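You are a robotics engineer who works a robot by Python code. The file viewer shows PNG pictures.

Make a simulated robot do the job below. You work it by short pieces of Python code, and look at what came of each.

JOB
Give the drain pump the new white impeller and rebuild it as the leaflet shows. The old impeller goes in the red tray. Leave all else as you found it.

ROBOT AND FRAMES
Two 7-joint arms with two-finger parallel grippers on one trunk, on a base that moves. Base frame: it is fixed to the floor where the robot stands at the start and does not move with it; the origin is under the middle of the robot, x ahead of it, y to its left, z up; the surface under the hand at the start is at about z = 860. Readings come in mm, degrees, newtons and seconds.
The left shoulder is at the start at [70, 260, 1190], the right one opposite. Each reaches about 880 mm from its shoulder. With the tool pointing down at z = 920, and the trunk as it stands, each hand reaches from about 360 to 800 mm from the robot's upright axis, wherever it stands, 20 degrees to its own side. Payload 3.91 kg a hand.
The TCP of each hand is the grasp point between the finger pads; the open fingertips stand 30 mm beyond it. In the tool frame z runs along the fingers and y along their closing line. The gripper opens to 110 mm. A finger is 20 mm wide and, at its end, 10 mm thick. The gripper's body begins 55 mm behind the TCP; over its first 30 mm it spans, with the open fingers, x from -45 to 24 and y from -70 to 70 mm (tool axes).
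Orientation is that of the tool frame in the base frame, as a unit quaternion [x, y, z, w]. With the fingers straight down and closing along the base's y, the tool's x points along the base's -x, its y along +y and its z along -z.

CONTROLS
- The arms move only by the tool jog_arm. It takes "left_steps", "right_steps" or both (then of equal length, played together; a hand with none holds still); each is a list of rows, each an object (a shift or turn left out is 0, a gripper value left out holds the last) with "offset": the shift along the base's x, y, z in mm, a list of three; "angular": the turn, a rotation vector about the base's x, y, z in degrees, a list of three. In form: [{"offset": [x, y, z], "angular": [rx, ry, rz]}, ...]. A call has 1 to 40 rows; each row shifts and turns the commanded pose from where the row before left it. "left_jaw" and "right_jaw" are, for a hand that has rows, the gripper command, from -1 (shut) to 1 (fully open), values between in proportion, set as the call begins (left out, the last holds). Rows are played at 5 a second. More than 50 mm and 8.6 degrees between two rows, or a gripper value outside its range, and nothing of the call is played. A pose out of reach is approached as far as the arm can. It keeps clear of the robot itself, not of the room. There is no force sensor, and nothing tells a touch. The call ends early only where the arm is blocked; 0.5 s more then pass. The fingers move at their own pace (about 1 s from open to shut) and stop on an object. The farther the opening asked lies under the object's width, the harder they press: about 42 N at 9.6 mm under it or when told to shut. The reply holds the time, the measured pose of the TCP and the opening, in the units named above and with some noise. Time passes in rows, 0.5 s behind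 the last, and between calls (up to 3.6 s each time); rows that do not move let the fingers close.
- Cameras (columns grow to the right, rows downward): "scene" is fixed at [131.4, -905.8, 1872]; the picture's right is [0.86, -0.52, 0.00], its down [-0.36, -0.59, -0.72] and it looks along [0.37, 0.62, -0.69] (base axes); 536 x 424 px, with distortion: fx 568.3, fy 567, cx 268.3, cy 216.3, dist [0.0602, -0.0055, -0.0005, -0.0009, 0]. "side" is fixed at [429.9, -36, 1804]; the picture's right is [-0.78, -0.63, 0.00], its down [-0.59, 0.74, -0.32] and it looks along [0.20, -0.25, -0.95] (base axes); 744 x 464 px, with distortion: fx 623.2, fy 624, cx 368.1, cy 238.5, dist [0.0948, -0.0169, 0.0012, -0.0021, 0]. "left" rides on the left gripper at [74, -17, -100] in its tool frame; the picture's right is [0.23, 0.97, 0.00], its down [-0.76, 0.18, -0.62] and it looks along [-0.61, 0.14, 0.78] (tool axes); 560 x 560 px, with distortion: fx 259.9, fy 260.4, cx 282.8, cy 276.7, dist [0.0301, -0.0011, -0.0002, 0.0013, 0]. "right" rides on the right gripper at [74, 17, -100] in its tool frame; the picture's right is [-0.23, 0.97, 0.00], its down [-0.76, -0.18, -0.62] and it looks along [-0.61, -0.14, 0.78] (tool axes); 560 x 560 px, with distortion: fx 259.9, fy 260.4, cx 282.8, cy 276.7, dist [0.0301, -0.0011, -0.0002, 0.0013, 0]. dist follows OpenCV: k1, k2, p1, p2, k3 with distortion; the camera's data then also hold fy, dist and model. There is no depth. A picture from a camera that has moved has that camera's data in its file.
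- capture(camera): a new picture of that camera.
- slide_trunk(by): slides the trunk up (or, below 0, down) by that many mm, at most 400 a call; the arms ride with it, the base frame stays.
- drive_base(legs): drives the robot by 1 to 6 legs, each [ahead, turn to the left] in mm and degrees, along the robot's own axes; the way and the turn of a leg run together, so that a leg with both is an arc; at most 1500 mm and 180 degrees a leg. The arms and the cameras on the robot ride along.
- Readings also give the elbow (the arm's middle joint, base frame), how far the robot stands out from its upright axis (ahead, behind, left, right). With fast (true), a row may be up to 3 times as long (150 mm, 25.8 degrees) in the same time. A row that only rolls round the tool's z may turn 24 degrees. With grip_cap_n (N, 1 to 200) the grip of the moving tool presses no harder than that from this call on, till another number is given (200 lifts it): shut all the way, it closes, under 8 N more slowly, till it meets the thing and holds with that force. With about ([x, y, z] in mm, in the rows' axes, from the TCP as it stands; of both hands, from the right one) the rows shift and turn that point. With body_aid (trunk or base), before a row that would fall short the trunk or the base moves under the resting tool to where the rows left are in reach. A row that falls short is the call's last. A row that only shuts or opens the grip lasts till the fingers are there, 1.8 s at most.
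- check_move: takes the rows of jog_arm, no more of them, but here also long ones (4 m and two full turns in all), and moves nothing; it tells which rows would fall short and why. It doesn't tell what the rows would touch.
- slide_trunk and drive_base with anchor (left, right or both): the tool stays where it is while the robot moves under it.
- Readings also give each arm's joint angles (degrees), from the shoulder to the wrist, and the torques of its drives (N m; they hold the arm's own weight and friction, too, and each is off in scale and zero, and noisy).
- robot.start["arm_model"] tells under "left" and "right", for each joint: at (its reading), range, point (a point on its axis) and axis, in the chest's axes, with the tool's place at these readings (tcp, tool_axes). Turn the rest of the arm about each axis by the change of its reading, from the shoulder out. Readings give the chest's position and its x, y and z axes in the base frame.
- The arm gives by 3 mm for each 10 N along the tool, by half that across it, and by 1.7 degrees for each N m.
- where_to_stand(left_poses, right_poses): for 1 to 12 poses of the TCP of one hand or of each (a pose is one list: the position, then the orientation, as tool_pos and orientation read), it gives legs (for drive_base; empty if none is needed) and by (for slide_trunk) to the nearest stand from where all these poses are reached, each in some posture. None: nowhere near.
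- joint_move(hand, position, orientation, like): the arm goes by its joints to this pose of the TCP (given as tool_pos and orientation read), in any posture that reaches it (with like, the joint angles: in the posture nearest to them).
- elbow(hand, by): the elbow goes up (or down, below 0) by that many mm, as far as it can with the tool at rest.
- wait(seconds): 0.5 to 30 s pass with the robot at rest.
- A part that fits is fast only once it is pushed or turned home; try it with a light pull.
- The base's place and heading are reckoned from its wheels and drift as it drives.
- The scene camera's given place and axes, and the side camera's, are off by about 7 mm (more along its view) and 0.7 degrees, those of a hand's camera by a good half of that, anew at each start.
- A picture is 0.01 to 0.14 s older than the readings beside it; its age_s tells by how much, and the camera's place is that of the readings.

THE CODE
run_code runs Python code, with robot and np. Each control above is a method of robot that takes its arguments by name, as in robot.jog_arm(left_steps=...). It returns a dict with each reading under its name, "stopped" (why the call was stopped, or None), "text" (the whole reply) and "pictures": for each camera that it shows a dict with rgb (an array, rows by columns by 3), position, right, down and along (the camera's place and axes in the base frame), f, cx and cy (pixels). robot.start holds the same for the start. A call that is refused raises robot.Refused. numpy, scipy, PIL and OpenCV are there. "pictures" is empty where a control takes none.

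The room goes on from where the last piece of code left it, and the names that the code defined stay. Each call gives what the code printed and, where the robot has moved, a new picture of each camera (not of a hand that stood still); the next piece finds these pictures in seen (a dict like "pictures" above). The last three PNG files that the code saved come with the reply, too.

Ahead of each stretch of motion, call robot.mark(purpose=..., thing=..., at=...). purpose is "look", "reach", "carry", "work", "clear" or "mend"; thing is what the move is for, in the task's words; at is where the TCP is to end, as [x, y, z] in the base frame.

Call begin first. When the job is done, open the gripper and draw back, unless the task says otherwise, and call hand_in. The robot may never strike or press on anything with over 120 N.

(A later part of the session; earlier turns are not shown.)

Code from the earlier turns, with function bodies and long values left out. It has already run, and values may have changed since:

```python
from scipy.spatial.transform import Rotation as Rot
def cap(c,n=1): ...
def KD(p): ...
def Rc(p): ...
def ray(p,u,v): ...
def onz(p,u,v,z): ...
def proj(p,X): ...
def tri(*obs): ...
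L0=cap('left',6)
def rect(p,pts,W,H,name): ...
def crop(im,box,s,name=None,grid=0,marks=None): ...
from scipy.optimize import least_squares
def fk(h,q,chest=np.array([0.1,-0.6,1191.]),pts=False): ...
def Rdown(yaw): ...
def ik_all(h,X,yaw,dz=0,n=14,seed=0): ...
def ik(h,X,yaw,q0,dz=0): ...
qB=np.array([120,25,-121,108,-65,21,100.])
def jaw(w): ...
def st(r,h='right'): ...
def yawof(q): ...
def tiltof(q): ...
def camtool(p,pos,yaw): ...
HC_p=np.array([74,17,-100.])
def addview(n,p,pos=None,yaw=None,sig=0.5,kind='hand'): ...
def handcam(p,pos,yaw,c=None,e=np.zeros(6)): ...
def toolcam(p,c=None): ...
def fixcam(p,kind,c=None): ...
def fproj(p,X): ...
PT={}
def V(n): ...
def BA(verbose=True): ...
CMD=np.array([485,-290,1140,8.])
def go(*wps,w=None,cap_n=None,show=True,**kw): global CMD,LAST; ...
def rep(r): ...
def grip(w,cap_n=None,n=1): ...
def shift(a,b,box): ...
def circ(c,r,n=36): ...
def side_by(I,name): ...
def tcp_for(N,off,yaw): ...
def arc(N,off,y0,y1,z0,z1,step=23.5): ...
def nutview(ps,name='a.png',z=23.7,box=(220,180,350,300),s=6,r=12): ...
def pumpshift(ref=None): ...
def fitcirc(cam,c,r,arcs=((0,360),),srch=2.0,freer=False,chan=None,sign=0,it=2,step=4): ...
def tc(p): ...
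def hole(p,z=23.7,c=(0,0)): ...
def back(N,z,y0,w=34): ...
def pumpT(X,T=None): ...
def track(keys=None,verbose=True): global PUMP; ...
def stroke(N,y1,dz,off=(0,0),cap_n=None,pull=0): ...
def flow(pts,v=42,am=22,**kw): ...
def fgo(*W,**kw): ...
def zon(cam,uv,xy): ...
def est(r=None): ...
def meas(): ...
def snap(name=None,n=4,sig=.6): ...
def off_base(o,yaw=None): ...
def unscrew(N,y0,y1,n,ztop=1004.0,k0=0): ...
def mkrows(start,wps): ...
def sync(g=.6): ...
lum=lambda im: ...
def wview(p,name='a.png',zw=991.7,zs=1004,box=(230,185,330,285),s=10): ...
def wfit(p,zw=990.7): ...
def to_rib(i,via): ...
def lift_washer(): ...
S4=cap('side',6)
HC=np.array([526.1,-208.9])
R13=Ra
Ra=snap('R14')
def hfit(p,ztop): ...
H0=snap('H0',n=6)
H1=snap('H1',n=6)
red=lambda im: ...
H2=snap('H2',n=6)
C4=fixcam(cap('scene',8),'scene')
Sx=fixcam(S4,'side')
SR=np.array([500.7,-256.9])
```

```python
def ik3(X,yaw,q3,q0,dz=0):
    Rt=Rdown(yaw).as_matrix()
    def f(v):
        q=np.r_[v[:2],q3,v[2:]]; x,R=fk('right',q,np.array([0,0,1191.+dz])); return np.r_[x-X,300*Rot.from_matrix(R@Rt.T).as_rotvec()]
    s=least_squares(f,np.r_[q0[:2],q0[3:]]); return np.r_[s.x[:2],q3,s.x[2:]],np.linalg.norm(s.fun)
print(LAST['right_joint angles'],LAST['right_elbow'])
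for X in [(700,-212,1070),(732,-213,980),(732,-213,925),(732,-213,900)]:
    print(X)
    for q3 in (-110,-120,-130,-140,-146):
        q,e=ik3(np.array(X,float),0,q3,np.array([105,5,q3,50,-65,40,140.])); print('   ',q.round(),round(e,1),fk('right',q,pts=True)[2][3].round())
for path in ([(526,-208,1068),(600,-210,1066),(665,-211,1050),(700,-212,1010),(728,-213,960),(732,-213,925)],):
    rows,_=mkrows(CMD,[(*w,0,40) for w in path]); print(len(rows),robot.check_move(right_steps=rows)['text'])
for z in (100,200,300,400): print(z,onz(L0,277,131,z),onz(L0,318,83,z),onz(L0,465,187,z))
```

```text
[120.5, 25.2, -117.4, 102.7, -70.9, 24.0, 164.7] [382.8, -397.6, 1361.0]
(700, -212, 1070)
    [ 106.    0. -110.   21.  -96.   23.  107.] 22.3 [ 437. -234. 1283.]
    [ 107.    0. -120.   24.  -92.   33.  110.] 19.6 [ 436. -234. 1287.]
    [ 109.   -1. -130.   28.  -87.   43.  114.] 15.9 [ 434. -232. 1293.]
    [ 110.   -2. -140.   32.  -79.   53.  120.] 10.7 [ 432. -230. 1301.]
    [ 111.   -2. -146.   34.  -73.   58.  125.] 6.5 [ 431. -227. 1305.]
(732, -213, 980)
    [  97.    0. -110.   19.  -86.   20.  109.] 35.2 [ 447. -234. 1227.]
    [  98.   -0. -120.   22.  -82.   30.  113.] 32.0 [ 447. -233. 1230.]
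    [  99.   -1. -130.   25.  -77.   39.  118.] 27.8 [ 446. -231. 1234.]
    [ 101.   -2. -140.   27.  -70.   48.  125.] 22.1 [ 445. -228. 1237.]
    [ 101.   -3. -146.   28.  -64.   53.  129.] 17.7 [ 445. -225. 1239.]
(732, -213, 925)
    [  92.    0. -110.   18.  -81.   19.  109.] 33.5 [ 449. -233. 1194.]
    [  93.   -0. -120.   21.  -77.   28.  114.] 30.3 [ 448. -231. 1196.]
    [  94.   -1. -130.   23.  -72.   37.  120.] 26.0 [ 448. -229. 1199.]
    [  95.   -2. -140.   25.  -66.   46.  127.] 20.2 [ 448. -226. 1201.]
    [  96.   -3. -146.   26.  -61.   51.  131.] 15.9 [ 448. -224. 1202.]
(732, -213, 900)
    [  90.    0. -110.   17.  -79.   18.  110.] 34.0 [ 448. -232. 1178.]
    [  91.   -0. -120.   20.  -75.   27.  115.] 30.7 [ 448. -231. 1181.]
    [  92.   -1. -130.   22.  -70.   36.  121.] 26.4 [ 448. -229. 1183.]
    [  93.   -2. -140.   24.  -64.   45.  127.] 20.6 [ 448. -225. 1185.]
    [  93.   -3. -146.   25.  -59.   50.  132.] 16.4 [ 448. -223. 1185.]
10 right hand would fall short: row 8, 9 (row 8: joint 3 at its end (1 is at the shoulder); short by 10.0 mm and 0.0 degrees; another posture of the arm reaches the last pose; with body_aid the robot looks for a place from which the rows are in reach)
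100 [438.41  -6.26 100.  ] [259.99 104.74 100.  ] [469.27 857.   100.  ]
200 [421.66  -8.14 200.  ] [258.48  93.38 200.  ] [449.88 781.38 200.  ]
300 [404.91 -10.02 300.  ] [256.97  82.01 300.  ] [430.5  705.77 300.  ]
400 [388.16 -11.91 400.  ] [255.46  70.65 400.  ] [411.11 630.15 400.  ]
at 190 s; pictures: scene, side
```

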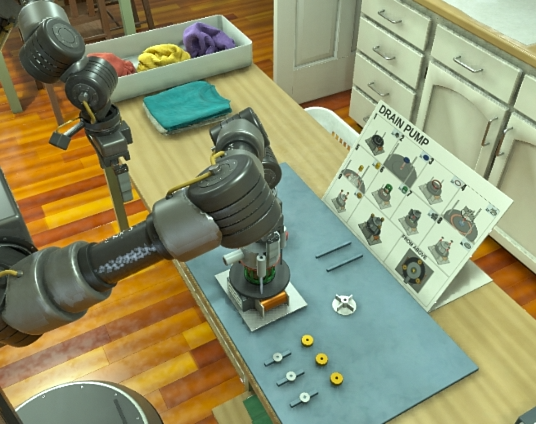

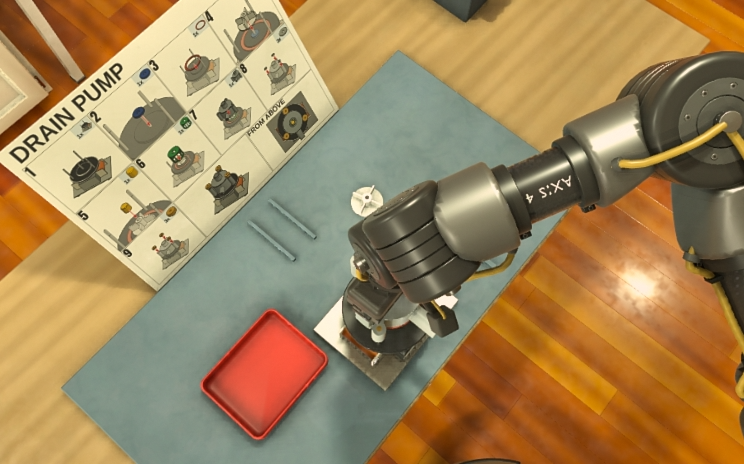

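```python
for d in (40,50,60,70):
    out=[]
    for path in ([(526-d,-208,1068),(600-d,-210,1066),(680-d,-211,1050),(715-d,-212,1000),(735-d,-213,960),(735-d,-213,900)],[(526-d,-208,1068),(526-d,-208,985)],[(526-d,-208,1068),(735-d,-213,1040),(735-d,-213,925),(700-d,-213,1060),(526-d,-208,1068),(526-d,-208,965)]):
        rows,_=mkrows(CMD,[(*w,0,60) for w in path]); out.append(robot.check_move(right_steps=rows)['text'][:150])
    print(d,out)
```

```text
40 ['every row is in reach', 'every row is in reach', 'every row is in reach']
50 ['every row is in reach', 'right hand would fall short: row 2 (row 2: joint 5, 7 at its end (1 is at the shoulder); short by 12.0 mm and 0.0 degrees; another posture of the arm ', 'right hand would fall short: row 14 (row 14: joint 5, 7 at its end (1 is at the shoulder); short by 9.0 mm and 0.0 degrees; another posture of the arm']
60 ['right hand would fall short: row 2 (row 2: joint 5, 7 at its end (1 is at the shoulder); short by 7.0 mm and 0.0 degrees; another posture of the arm r', 'right hand would fall short: row 2, 3 (row 2: joint 5, 7 at its end (1 is at the shoulder); short by 7.0 mm and 0.0 degrees; the last pose is in reach', 'right hand would fall short: row 2, 14, 15, 16 (row 2: joint 5, 7 at its end (1 is at the shoulder); short by 7.0 mm and 0.0 degrees; the last pose is']
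70 ['right hand would fall short: row 2 (row 2: joint 5, 7 at its end (1 is at the shoulder); short by 18.0 mm and 0.0 degrees; another posture of the arm ', 'right hand would fall short: row 2, 3 (row 2: joint 5, 7 at its end (1 is at the shoulder); short by 18.0 mm and 0.0 degrees; the last pose is in reac', 'right hand would fall short: row 2, 14, 15, 16 (row 2: joint 5, 7 at its end (1 is at the shoulder); short by 18.0 mm and 0.0 degrees; the last pose i']
at 190 s; pictures: scene, side
```

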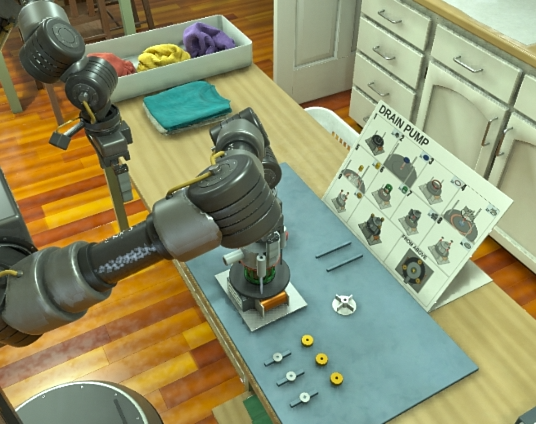

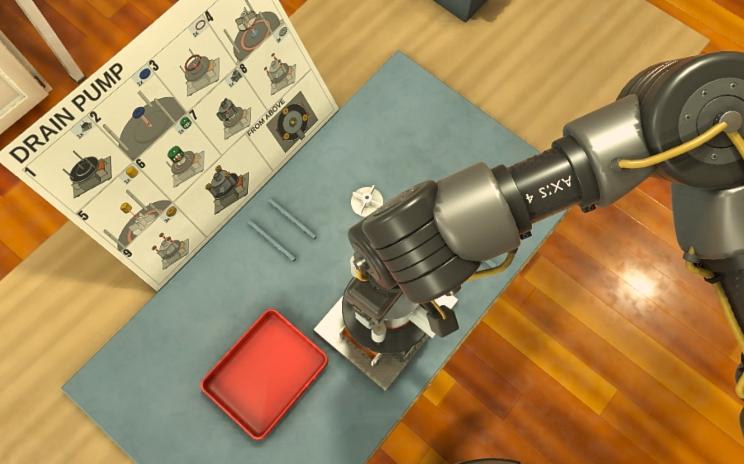

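```python
robot.mark(purpose='carry',thing='pump housing with its ring, to the long ribs',at=[736,-213,925])
go((*CMD[:2],1058,0,9)); H3=snap('H3',n=6); print(H3['tcp'])
go((*CMD[:2],1078,0,12)); H4=snap('H4',n=6); print(H4['tcp'])
side_by([crop(q,(130,90,430,280),3,None,20) for q in (H3,H4)],'a.png'); crop(cap('scene',6),(205,205,325,340),8,'b.png',10)
r=robot.drive_base(legs=[[55,0]]); print(r['text']); LAST=r
```

```text
t 190.5 cmd [ 525.78 -207.08 1057.99   -0.  ] err [-0.58 -1.72  0.51] fk [ 0.2 -0.3  0.9] dyaw 0.11 tilt [-0.23 -0.11] open 83.7 q7 164.1 tq [17.38 -0.97  6.59 -3.84 -0.1  -0.02 -0.02] ch 1190.9
[ 526.21 -208.13 1058.38]
t 191.3 cmd [ 525.78 -207.08 1077.99   -0.  ] err [-0.08 -1.22  0.21] fk [-0.5 -0.2  0.7] dyaw 0.23 tilt [-0.23 -0.12] open 83.7 q7 163.1 tq [17.65 -1.2   6.6  -3.32 -0.1   0.    0.01] ch 1190.9
[ 526.11 -207.87 1078.61]
time: 193.0
left_tool_pos: [367.1, -11.2, 1172.2]
left_orientation: [-0.001, 1.0, -0.001, 0.002]
left_opening: 110.2
left_joint angles: [142.0, 1.9, -94.8, 118.0, -57.5, 43.1, -143.0]
left_joint torques: [7.56, 5.45, 2.83, -6.51, -0.08, 0.09, 0.07]
left_elbow: [358.4, 247.1, 1487.1]
right_tool_pos: [575.5, -206.9, 1079.0]
right_orientation: [-0.003, 1.0, -0.001, 0.0]
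right_opening: 83.7
right_joint angles: [124.2, 24.9, -115.9, 101.2, -74.0, 28.3, 163.0]
right_joint torques: [17.13, -0.51, 6.57, -3.69, 0.17, -0.19, 0.01]
right_elbow: [425.7, -391.2, 1378.5]
trunk travel left (down, up): [-701.0, 239.0]
robot x, y, heading: [56.9, -1.4, 0.1]
stands out: [572.0, 284.0, 323.0, 469.0]
chest position: [49.5, -0.0, 1191.7]
chest axes: [[1.0, 0.0017, 0.0028], [-0.0017, 1.0, 0.0001], [-0.0028, -0.0001, 1.0]]
at 193 s; pictures: scene, right, left, side, a.png, b.png
```

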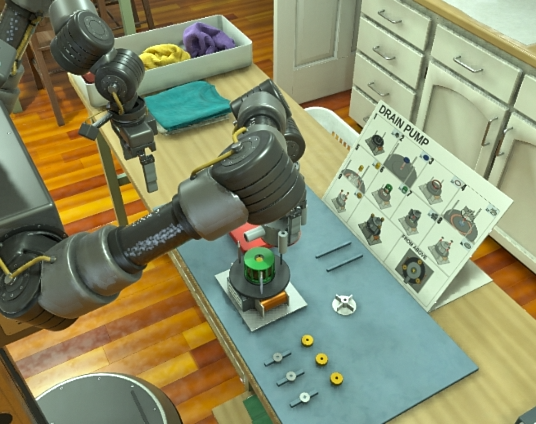

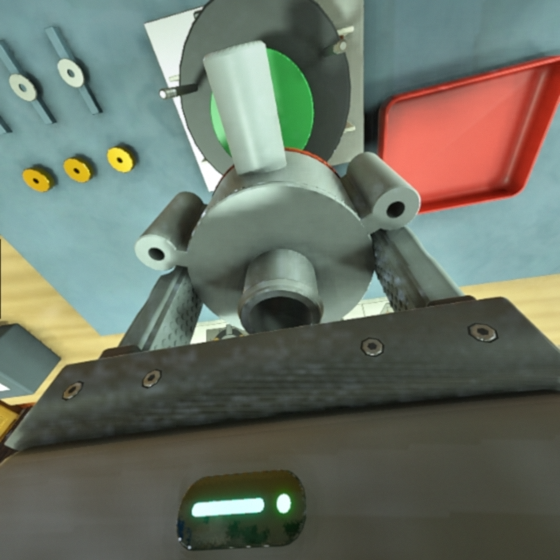

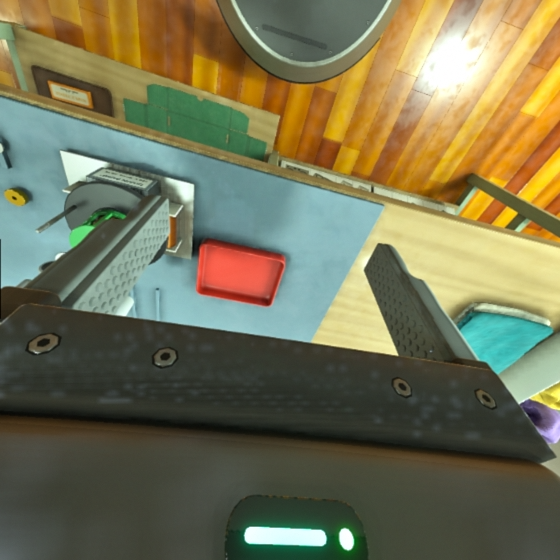

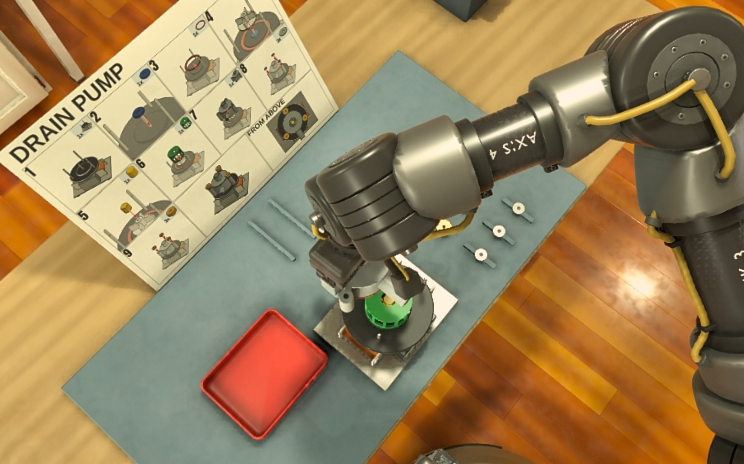

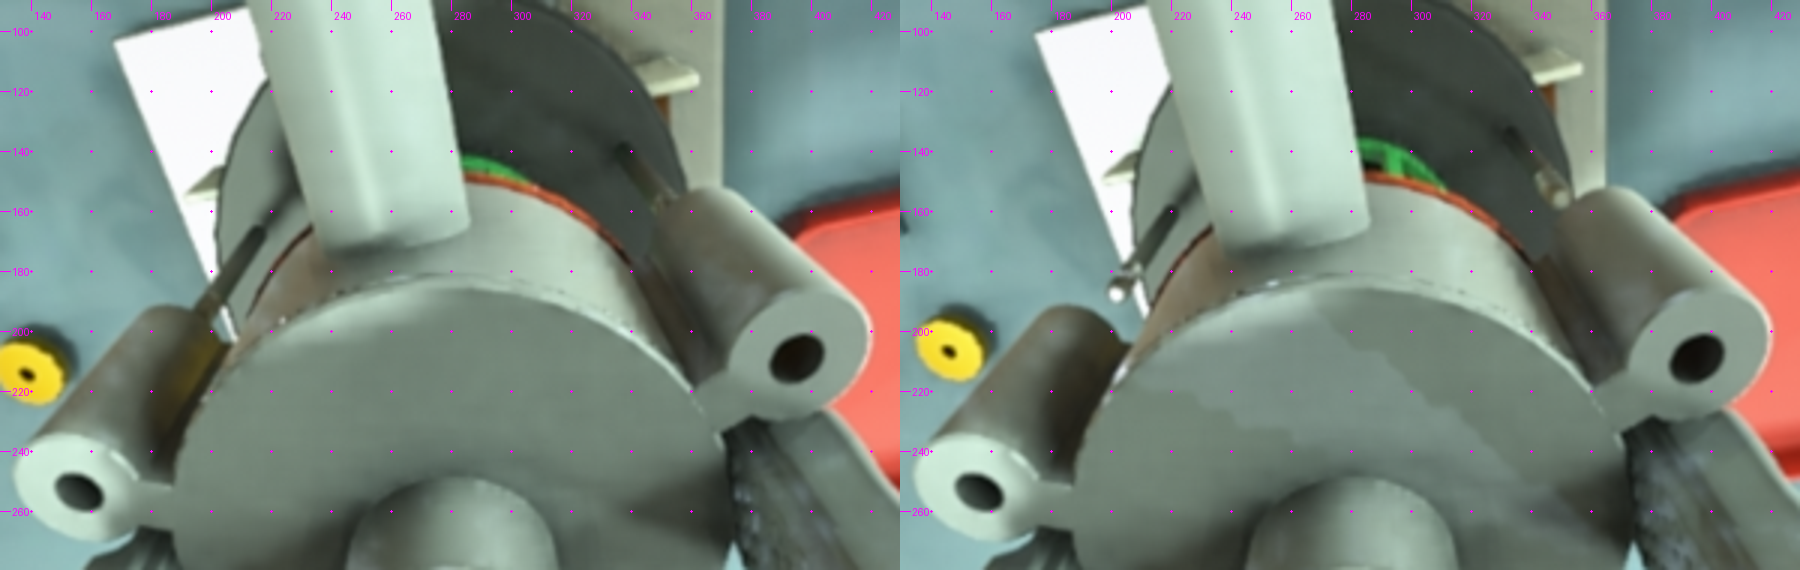

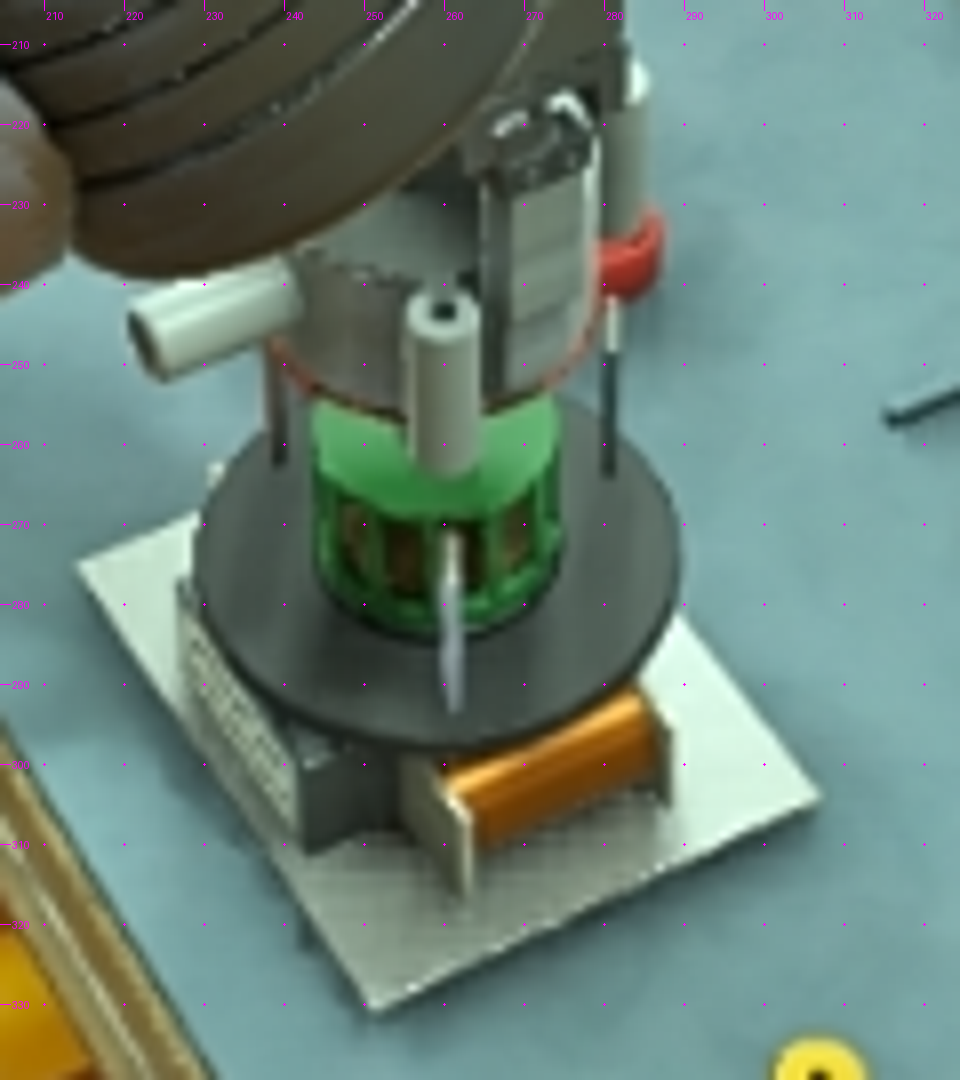

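```python
def fkr(r):
    x,R=fk('right',np.array(r['right_joint angles']),np.zeros(3)); A=np.array(r['chest axes']).T
    return np.array(r['chest position'])+A@x
def est(r=None):
    r=r or LAST; p=cap('right',1); M=Rdown(CMD[3]).as_matrix(); c=p['position']-M@HC_p
    return np.array([np.array(r['right_tool_pos']),fkr(r),c])-CMD[:3]
def rep(r):
    q=np.array(r['right_joint angles']); dy=(yawof(r['right_orientation'])-CMD[3]+180)%360-180
    print('t',r['time'],'cmd',CMD,'err',np.array(r['right_tool_pos'])-CMD[:3],'fk',(fkr(r)-CMD[:3]).round(1),'dyaw %.2f'%dy,'tilt',tiltof(r['right_orientation']),'open',r['right_opening'],'q7',q[6],'tq',np.array(r['right_joint torques']),'ch',r['chest position'])
CMD[:3]=[575.5,-207,1078.5]; print(est()); p=snap()
print('studs',onz(p,163,94,1004),onz(p,340,46,1004),'plate',onz(p,143.5,24,881),pumpT(PT['pnr']))
crop(p,(130,0,380,130),5,'a.png',10,marks=fproj(p,np.array([[500.7,-256.9,1004],[503.3,-159.3,1004],[*pumpT(PT['pnr']),881]])))
W=flow([(630,-209,1075,0),(700,-212,1045,0),(730,-213,990,0),(734,-213,945,0)],v=32)
rows,_=mkrows(CMD,W); print(robot.check_move(right_steps=rows)['text'])
go(*W); p=snap(); print(p['tcp'])
crop(p,(100,30,460,330),3,'b.png',20); crop(cap('scene',4),(290,190,390,300),8,'c.png',10)
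```

```text
[[ 0.    0.1   0.5 ]
 [-0.42 -0.04  2.61]
 [ 4.7  -1.3   1.3 ]]
studs [ 501.68 -256.18 1004.  ] [ 503.22 -160.48 1004.  ] plate [ 454.97 -294.69  881.  ] [ 453.92 -294.58]
every row is in reach
t 195.8 cmd [ 734. -213.  945.   -0.] err [ 4.8 -1.1  1. ] fk [ 3.9 -0.7  0.7] dyaw 0.34 tilt [-0.23 -0.12] open 83.7 q7 134.0 tq [22.81  1.36  3.44 -4.25  0.05 -0.12  0.02] ch [53.4, -0.7, 1189.5]
[ 738.83 -213.11  946.13]
at 196 s; pictures: scene, right, left, side, a.png, b.png, c.png
```

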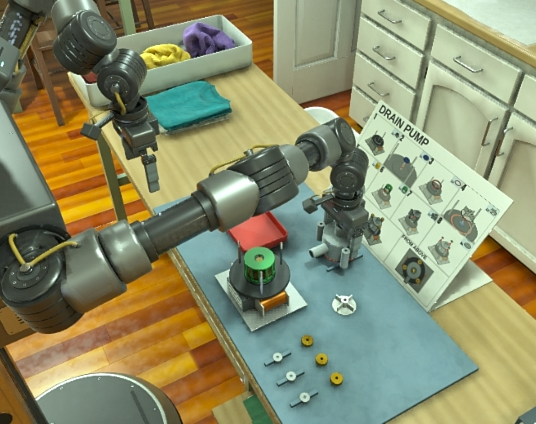

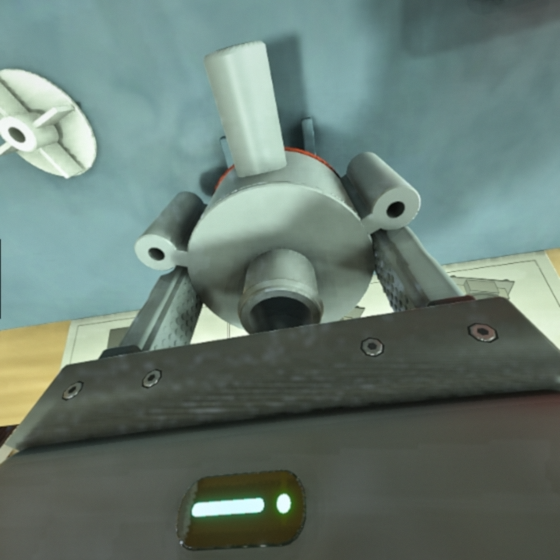

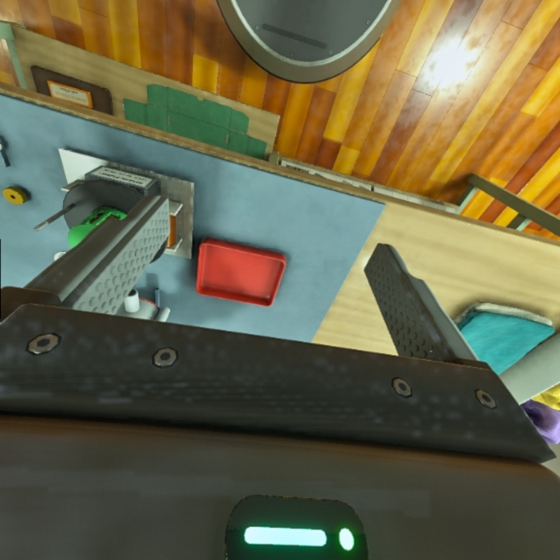

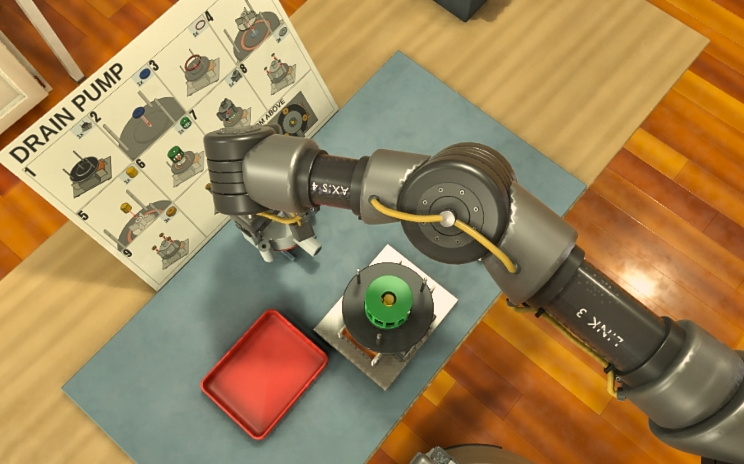

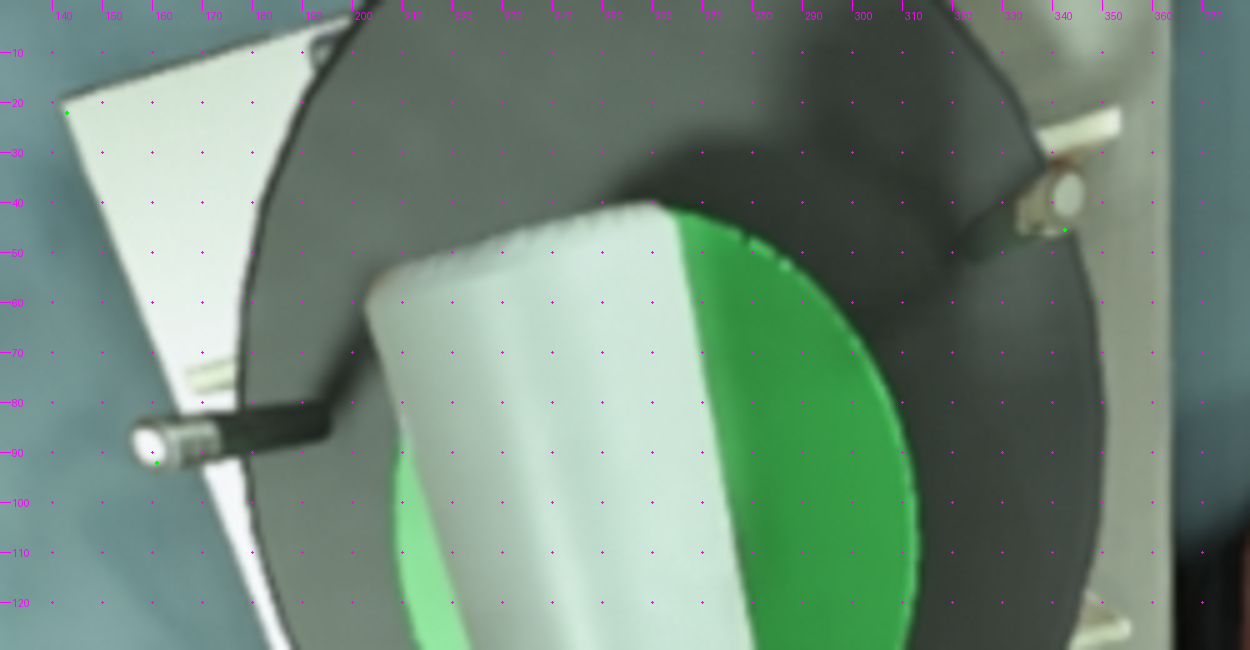

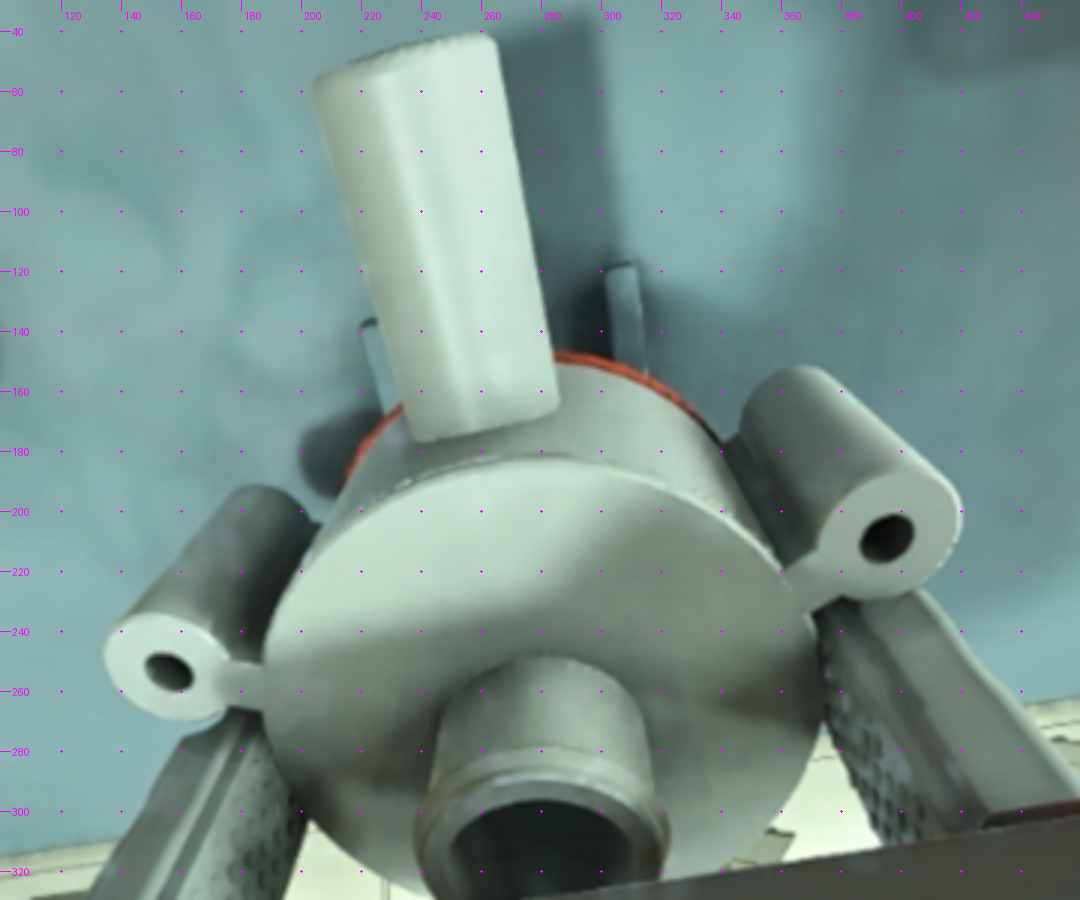

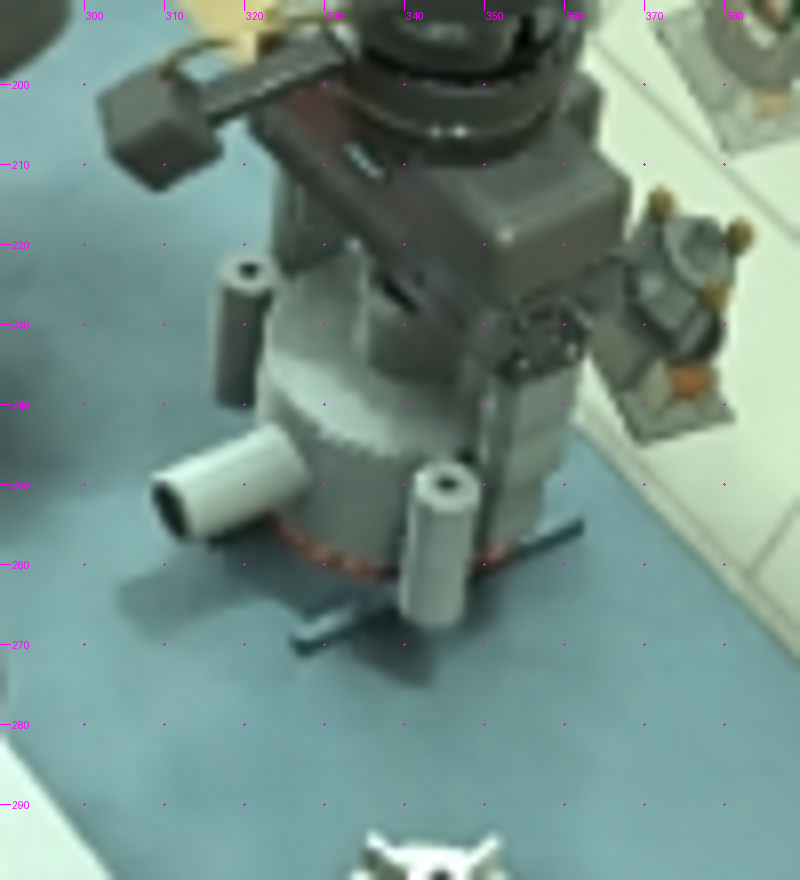

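```python
CMD[0]+=4.2
print(onz(p,222,137.3,877),onz(p,306.5,118.5,877))
go((735.5,-213,932,0,8),(735.5,-213,924,0,4)); Ha=snap(n=6); print(Ha['tcp'])
crop(Ha,(100,30,460,330),3,'b.png',20); crop(cap('scene',4),(290,190,390,300),8,'c.png',10)
```

```text
[ 688.99 -236.44  877.  ] [ 690.49 -187.52  877.  ]
t 197.0 cmd [ 735.5 -213.   924.    -0. ] err [ 0.7 -0.7  0.4] fk [-0.1 -1.7  0.9] dyaw 0.34 tilt [-0.23 -0.  ] open 83.7 q7 134.6 tq [21.8  -0.35  3.39 -3.57  0.24  0.03 -0.03] ch [53.0, -0.8, 1189.5]
[ 736.6  -214.4   924.94]
at 197 s; pictures: scene, right, side, b.png, c.png
```

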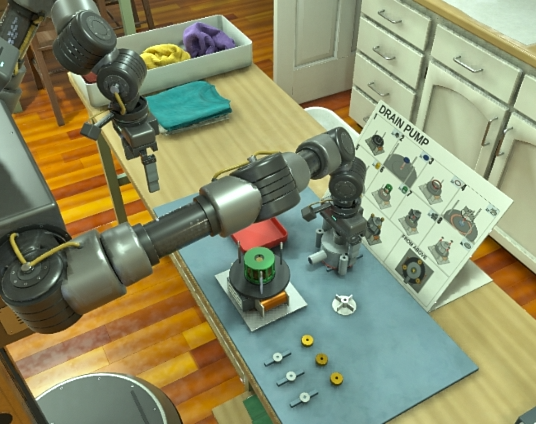

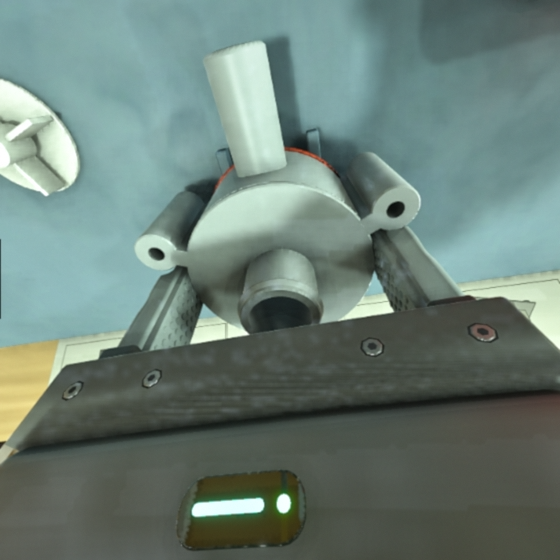

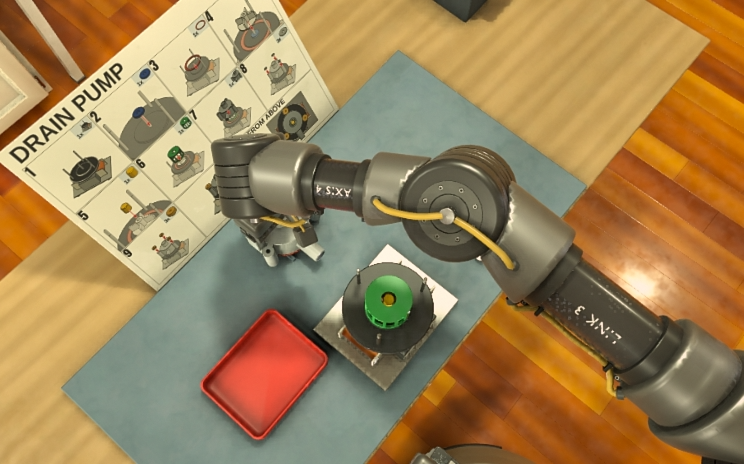

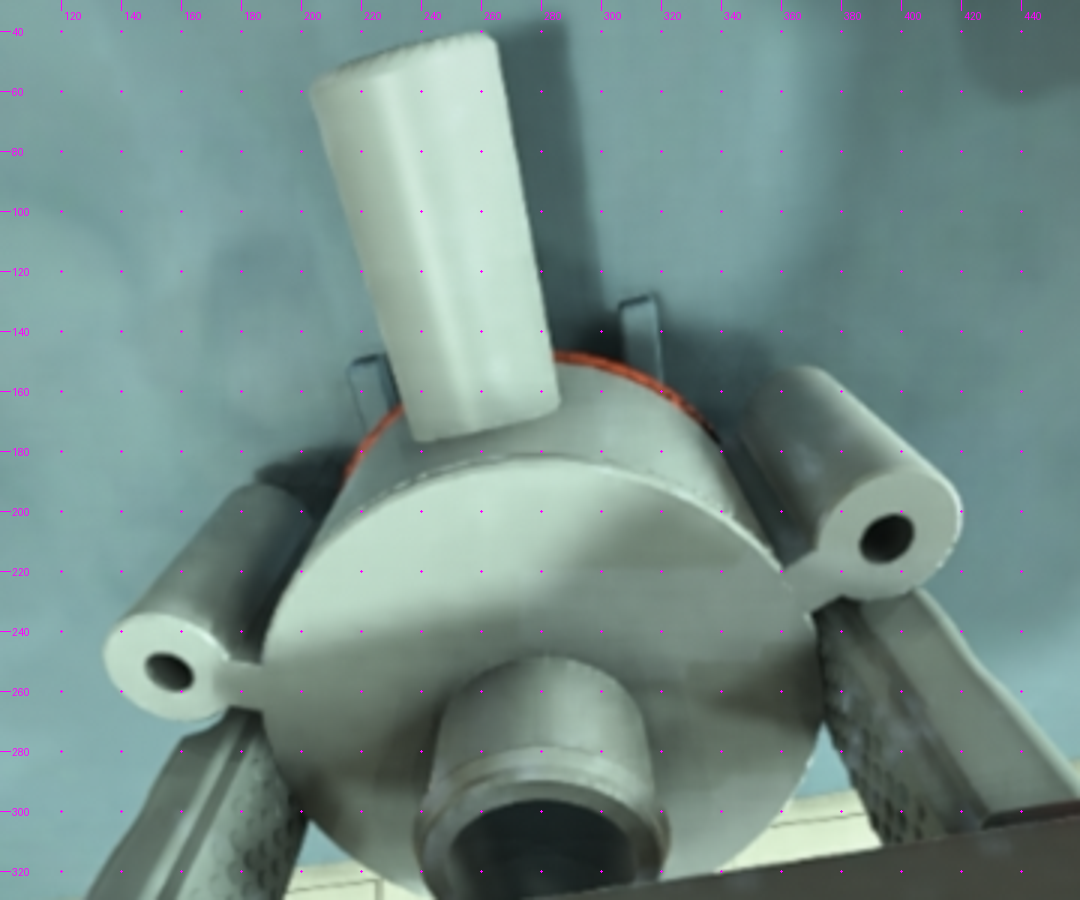

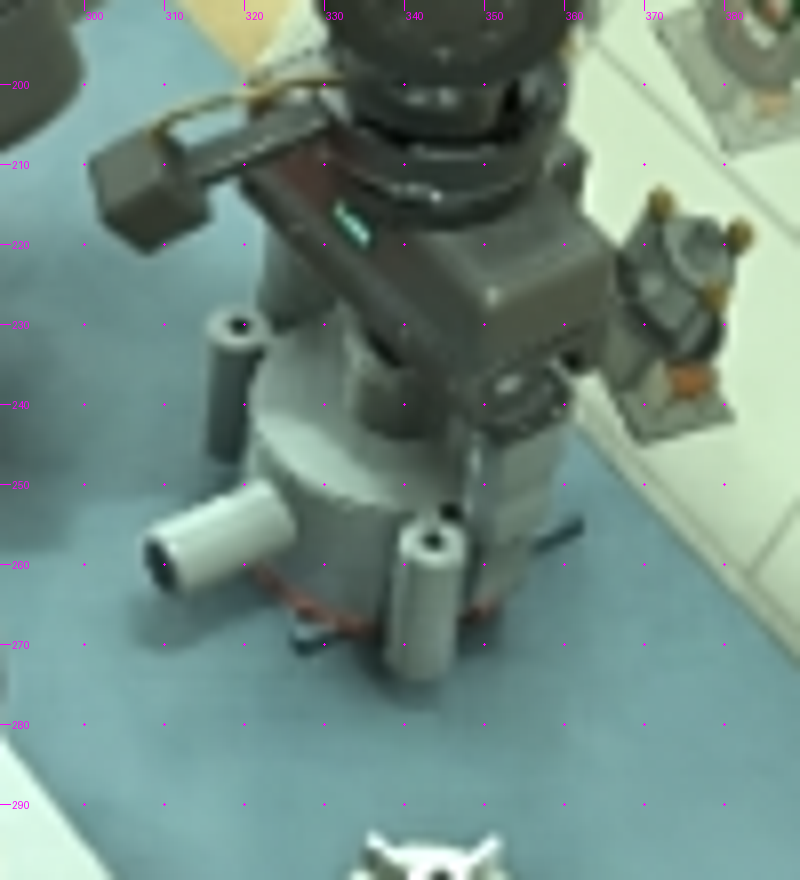

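```python
go((735.5,-213,922,0,2)); Hb=snap(n=4); print(Hb['tcp'],shift(Ha,Hb,(298,120,326,145)))
robot.mark(purpose='work',thing='red ring, to part it from the housing',at=[736,-213,936])
go((735.5,-213,936,0,7)); Hc=snap(n=4); print(Hc['tcp'])
side_by([crop(q,(180,100,380,230),4,None,20) for q in (Hb,Hc)],'b.png'); crop(cap('scene',4),(290,190,390,300),8,'c.png',10)
```

```text
t 197.5 cmd [ 735.5 -213.   922.    -0. ] err [ 0.7 -0.7  2.4] fk [ 0.1 -1.4  3. ] dyaw 0.34 tilt [-0.23 -0.  ] open 83.7 q7 134.6 tq [19.4  -0.02  3.29 -1.84 -0.09  0.3   0.11] ch [53.1, -0.6, 1189.5]
[ 736.65 -214.3   924.93] [-0.03  0.16]
t 198.3 cmd [ 735.5 -213.   936.    -0. ] err [-0.3 -1.2 -0.2] fk [-0.7 -1.3  0.6] dyaw 0.34 tilt [-0.23 -0.  ] open 83.7 q7 134.3 tq [22.47 -0.02  3.05 -4.38 -0.11 -0.01 -0.01] ch [53.4, -0.7, 1189.4]
[ 736.38 -214.31  936.2 ]
at 198 s; pictures: scene, right, side, b.png, c.png
```

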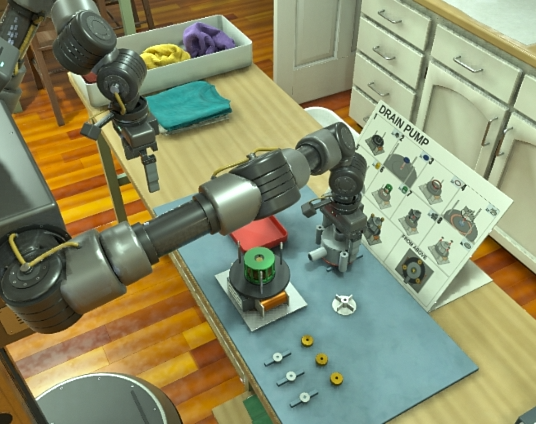

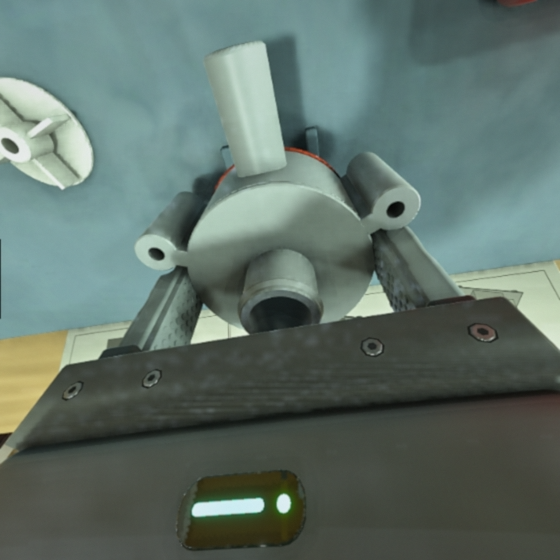

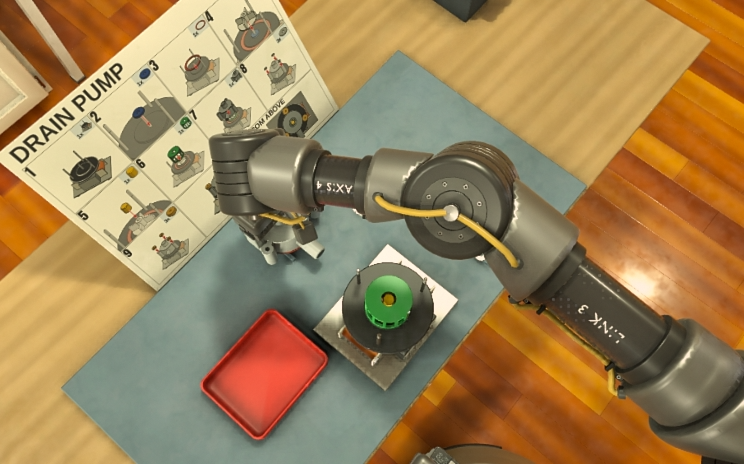

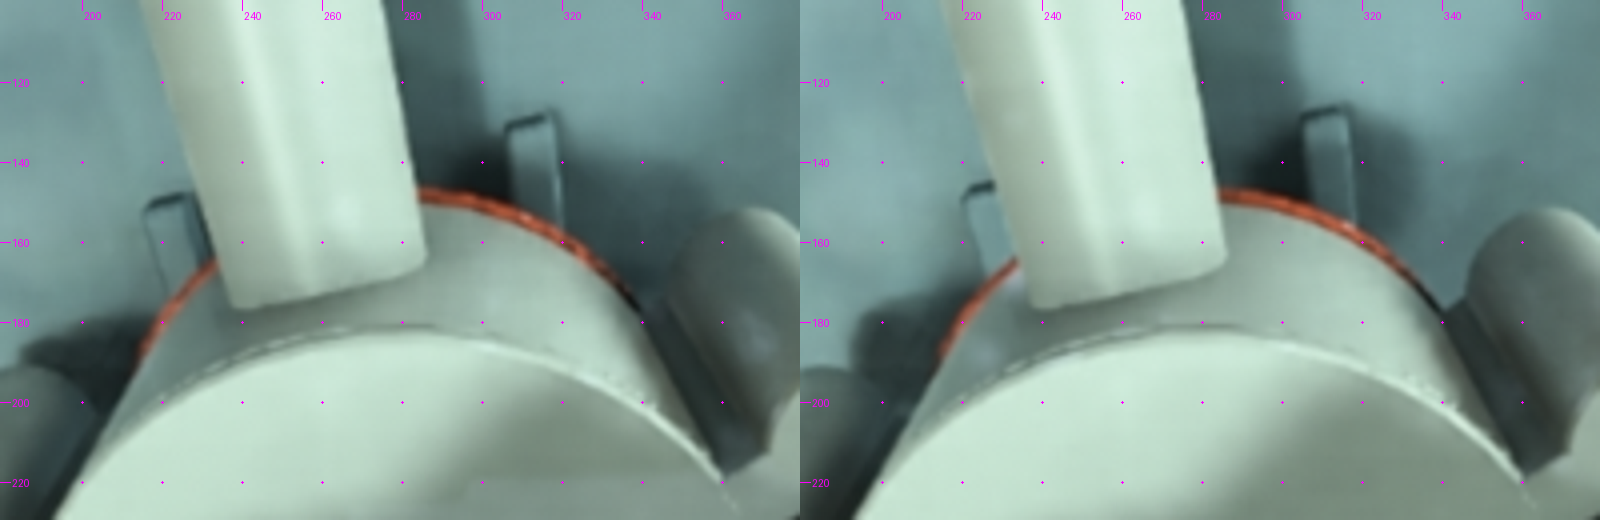

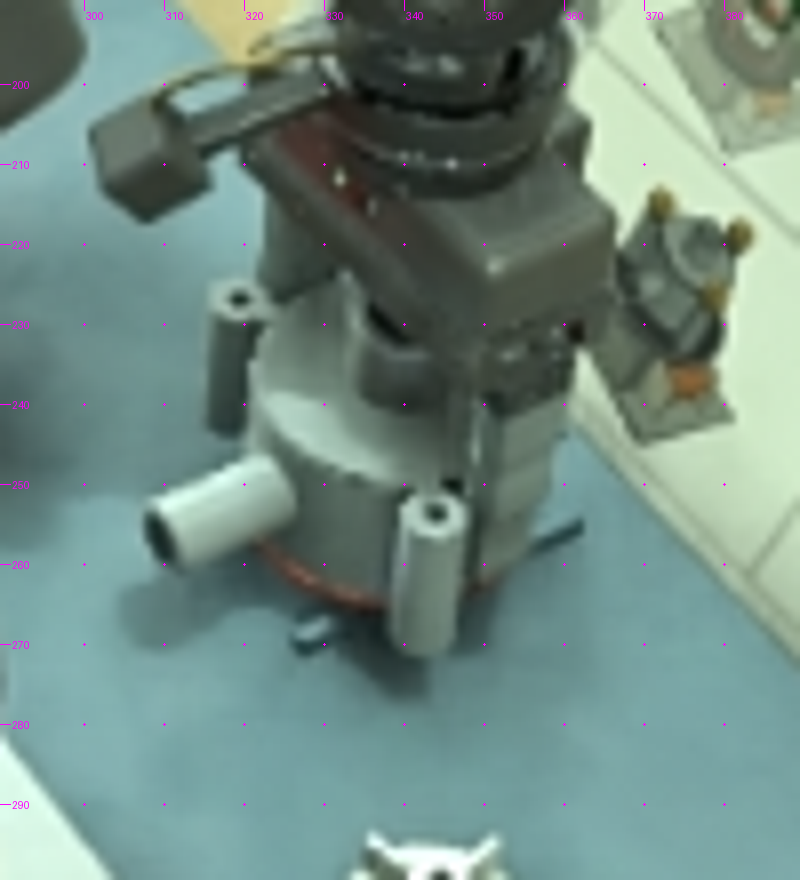

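```python
go((735.5,-213,927,0,9),(735.5,-213,921.5,0,5),(735.5,-209.5,921.5,7,2,3.6)); Hb=snap(n=4); print(Hb['tcp'])
go((735.5,-210.5,928,7,7),(735.5,-210.5,940,7,12)); Hc=snap(n=4); print(Hc['tcp'])
side_by([crop(q,(180,100,380,230),4,None,20) for q in (Hb,Hc)],'b.png'); crop(cap('scene',4),(290,190,390,300),8,'c.png',10)
```

```text
t 199.8 cmd [ 735.5 -209.5  921.5    7. ] err [-1.  -1.5  2.8] fk [-0.5 -1.2  2.9] dyaw -0.00 tilt [-0.11 -0.01] open 83.7 q7 127.3 tq [19.61 -0.5   3.69 -3.22  0.33 -0.07 -0.07] ch [53.6, -0.2, 1188.6]
[ 735.33 -210.8   924.68]
t 200.6 cmd [ 735.5 -210.5  940.     7. ] err [ 0.5 -0.8 -0.5] fk [-0.2 -1.1 -0.8] dyaw 0.34 tilt [-0.11 -0.01] open 83.7 q7 126.5 tq [22.31  0.79  3.63 -3.93  0.03 -0.09  0.08] ch [54.3, -1.3, 1188.7]
[ 735.93 -211.68  939.37]
at 201 s; pictures: scene, right, side, b.png, c.png
```

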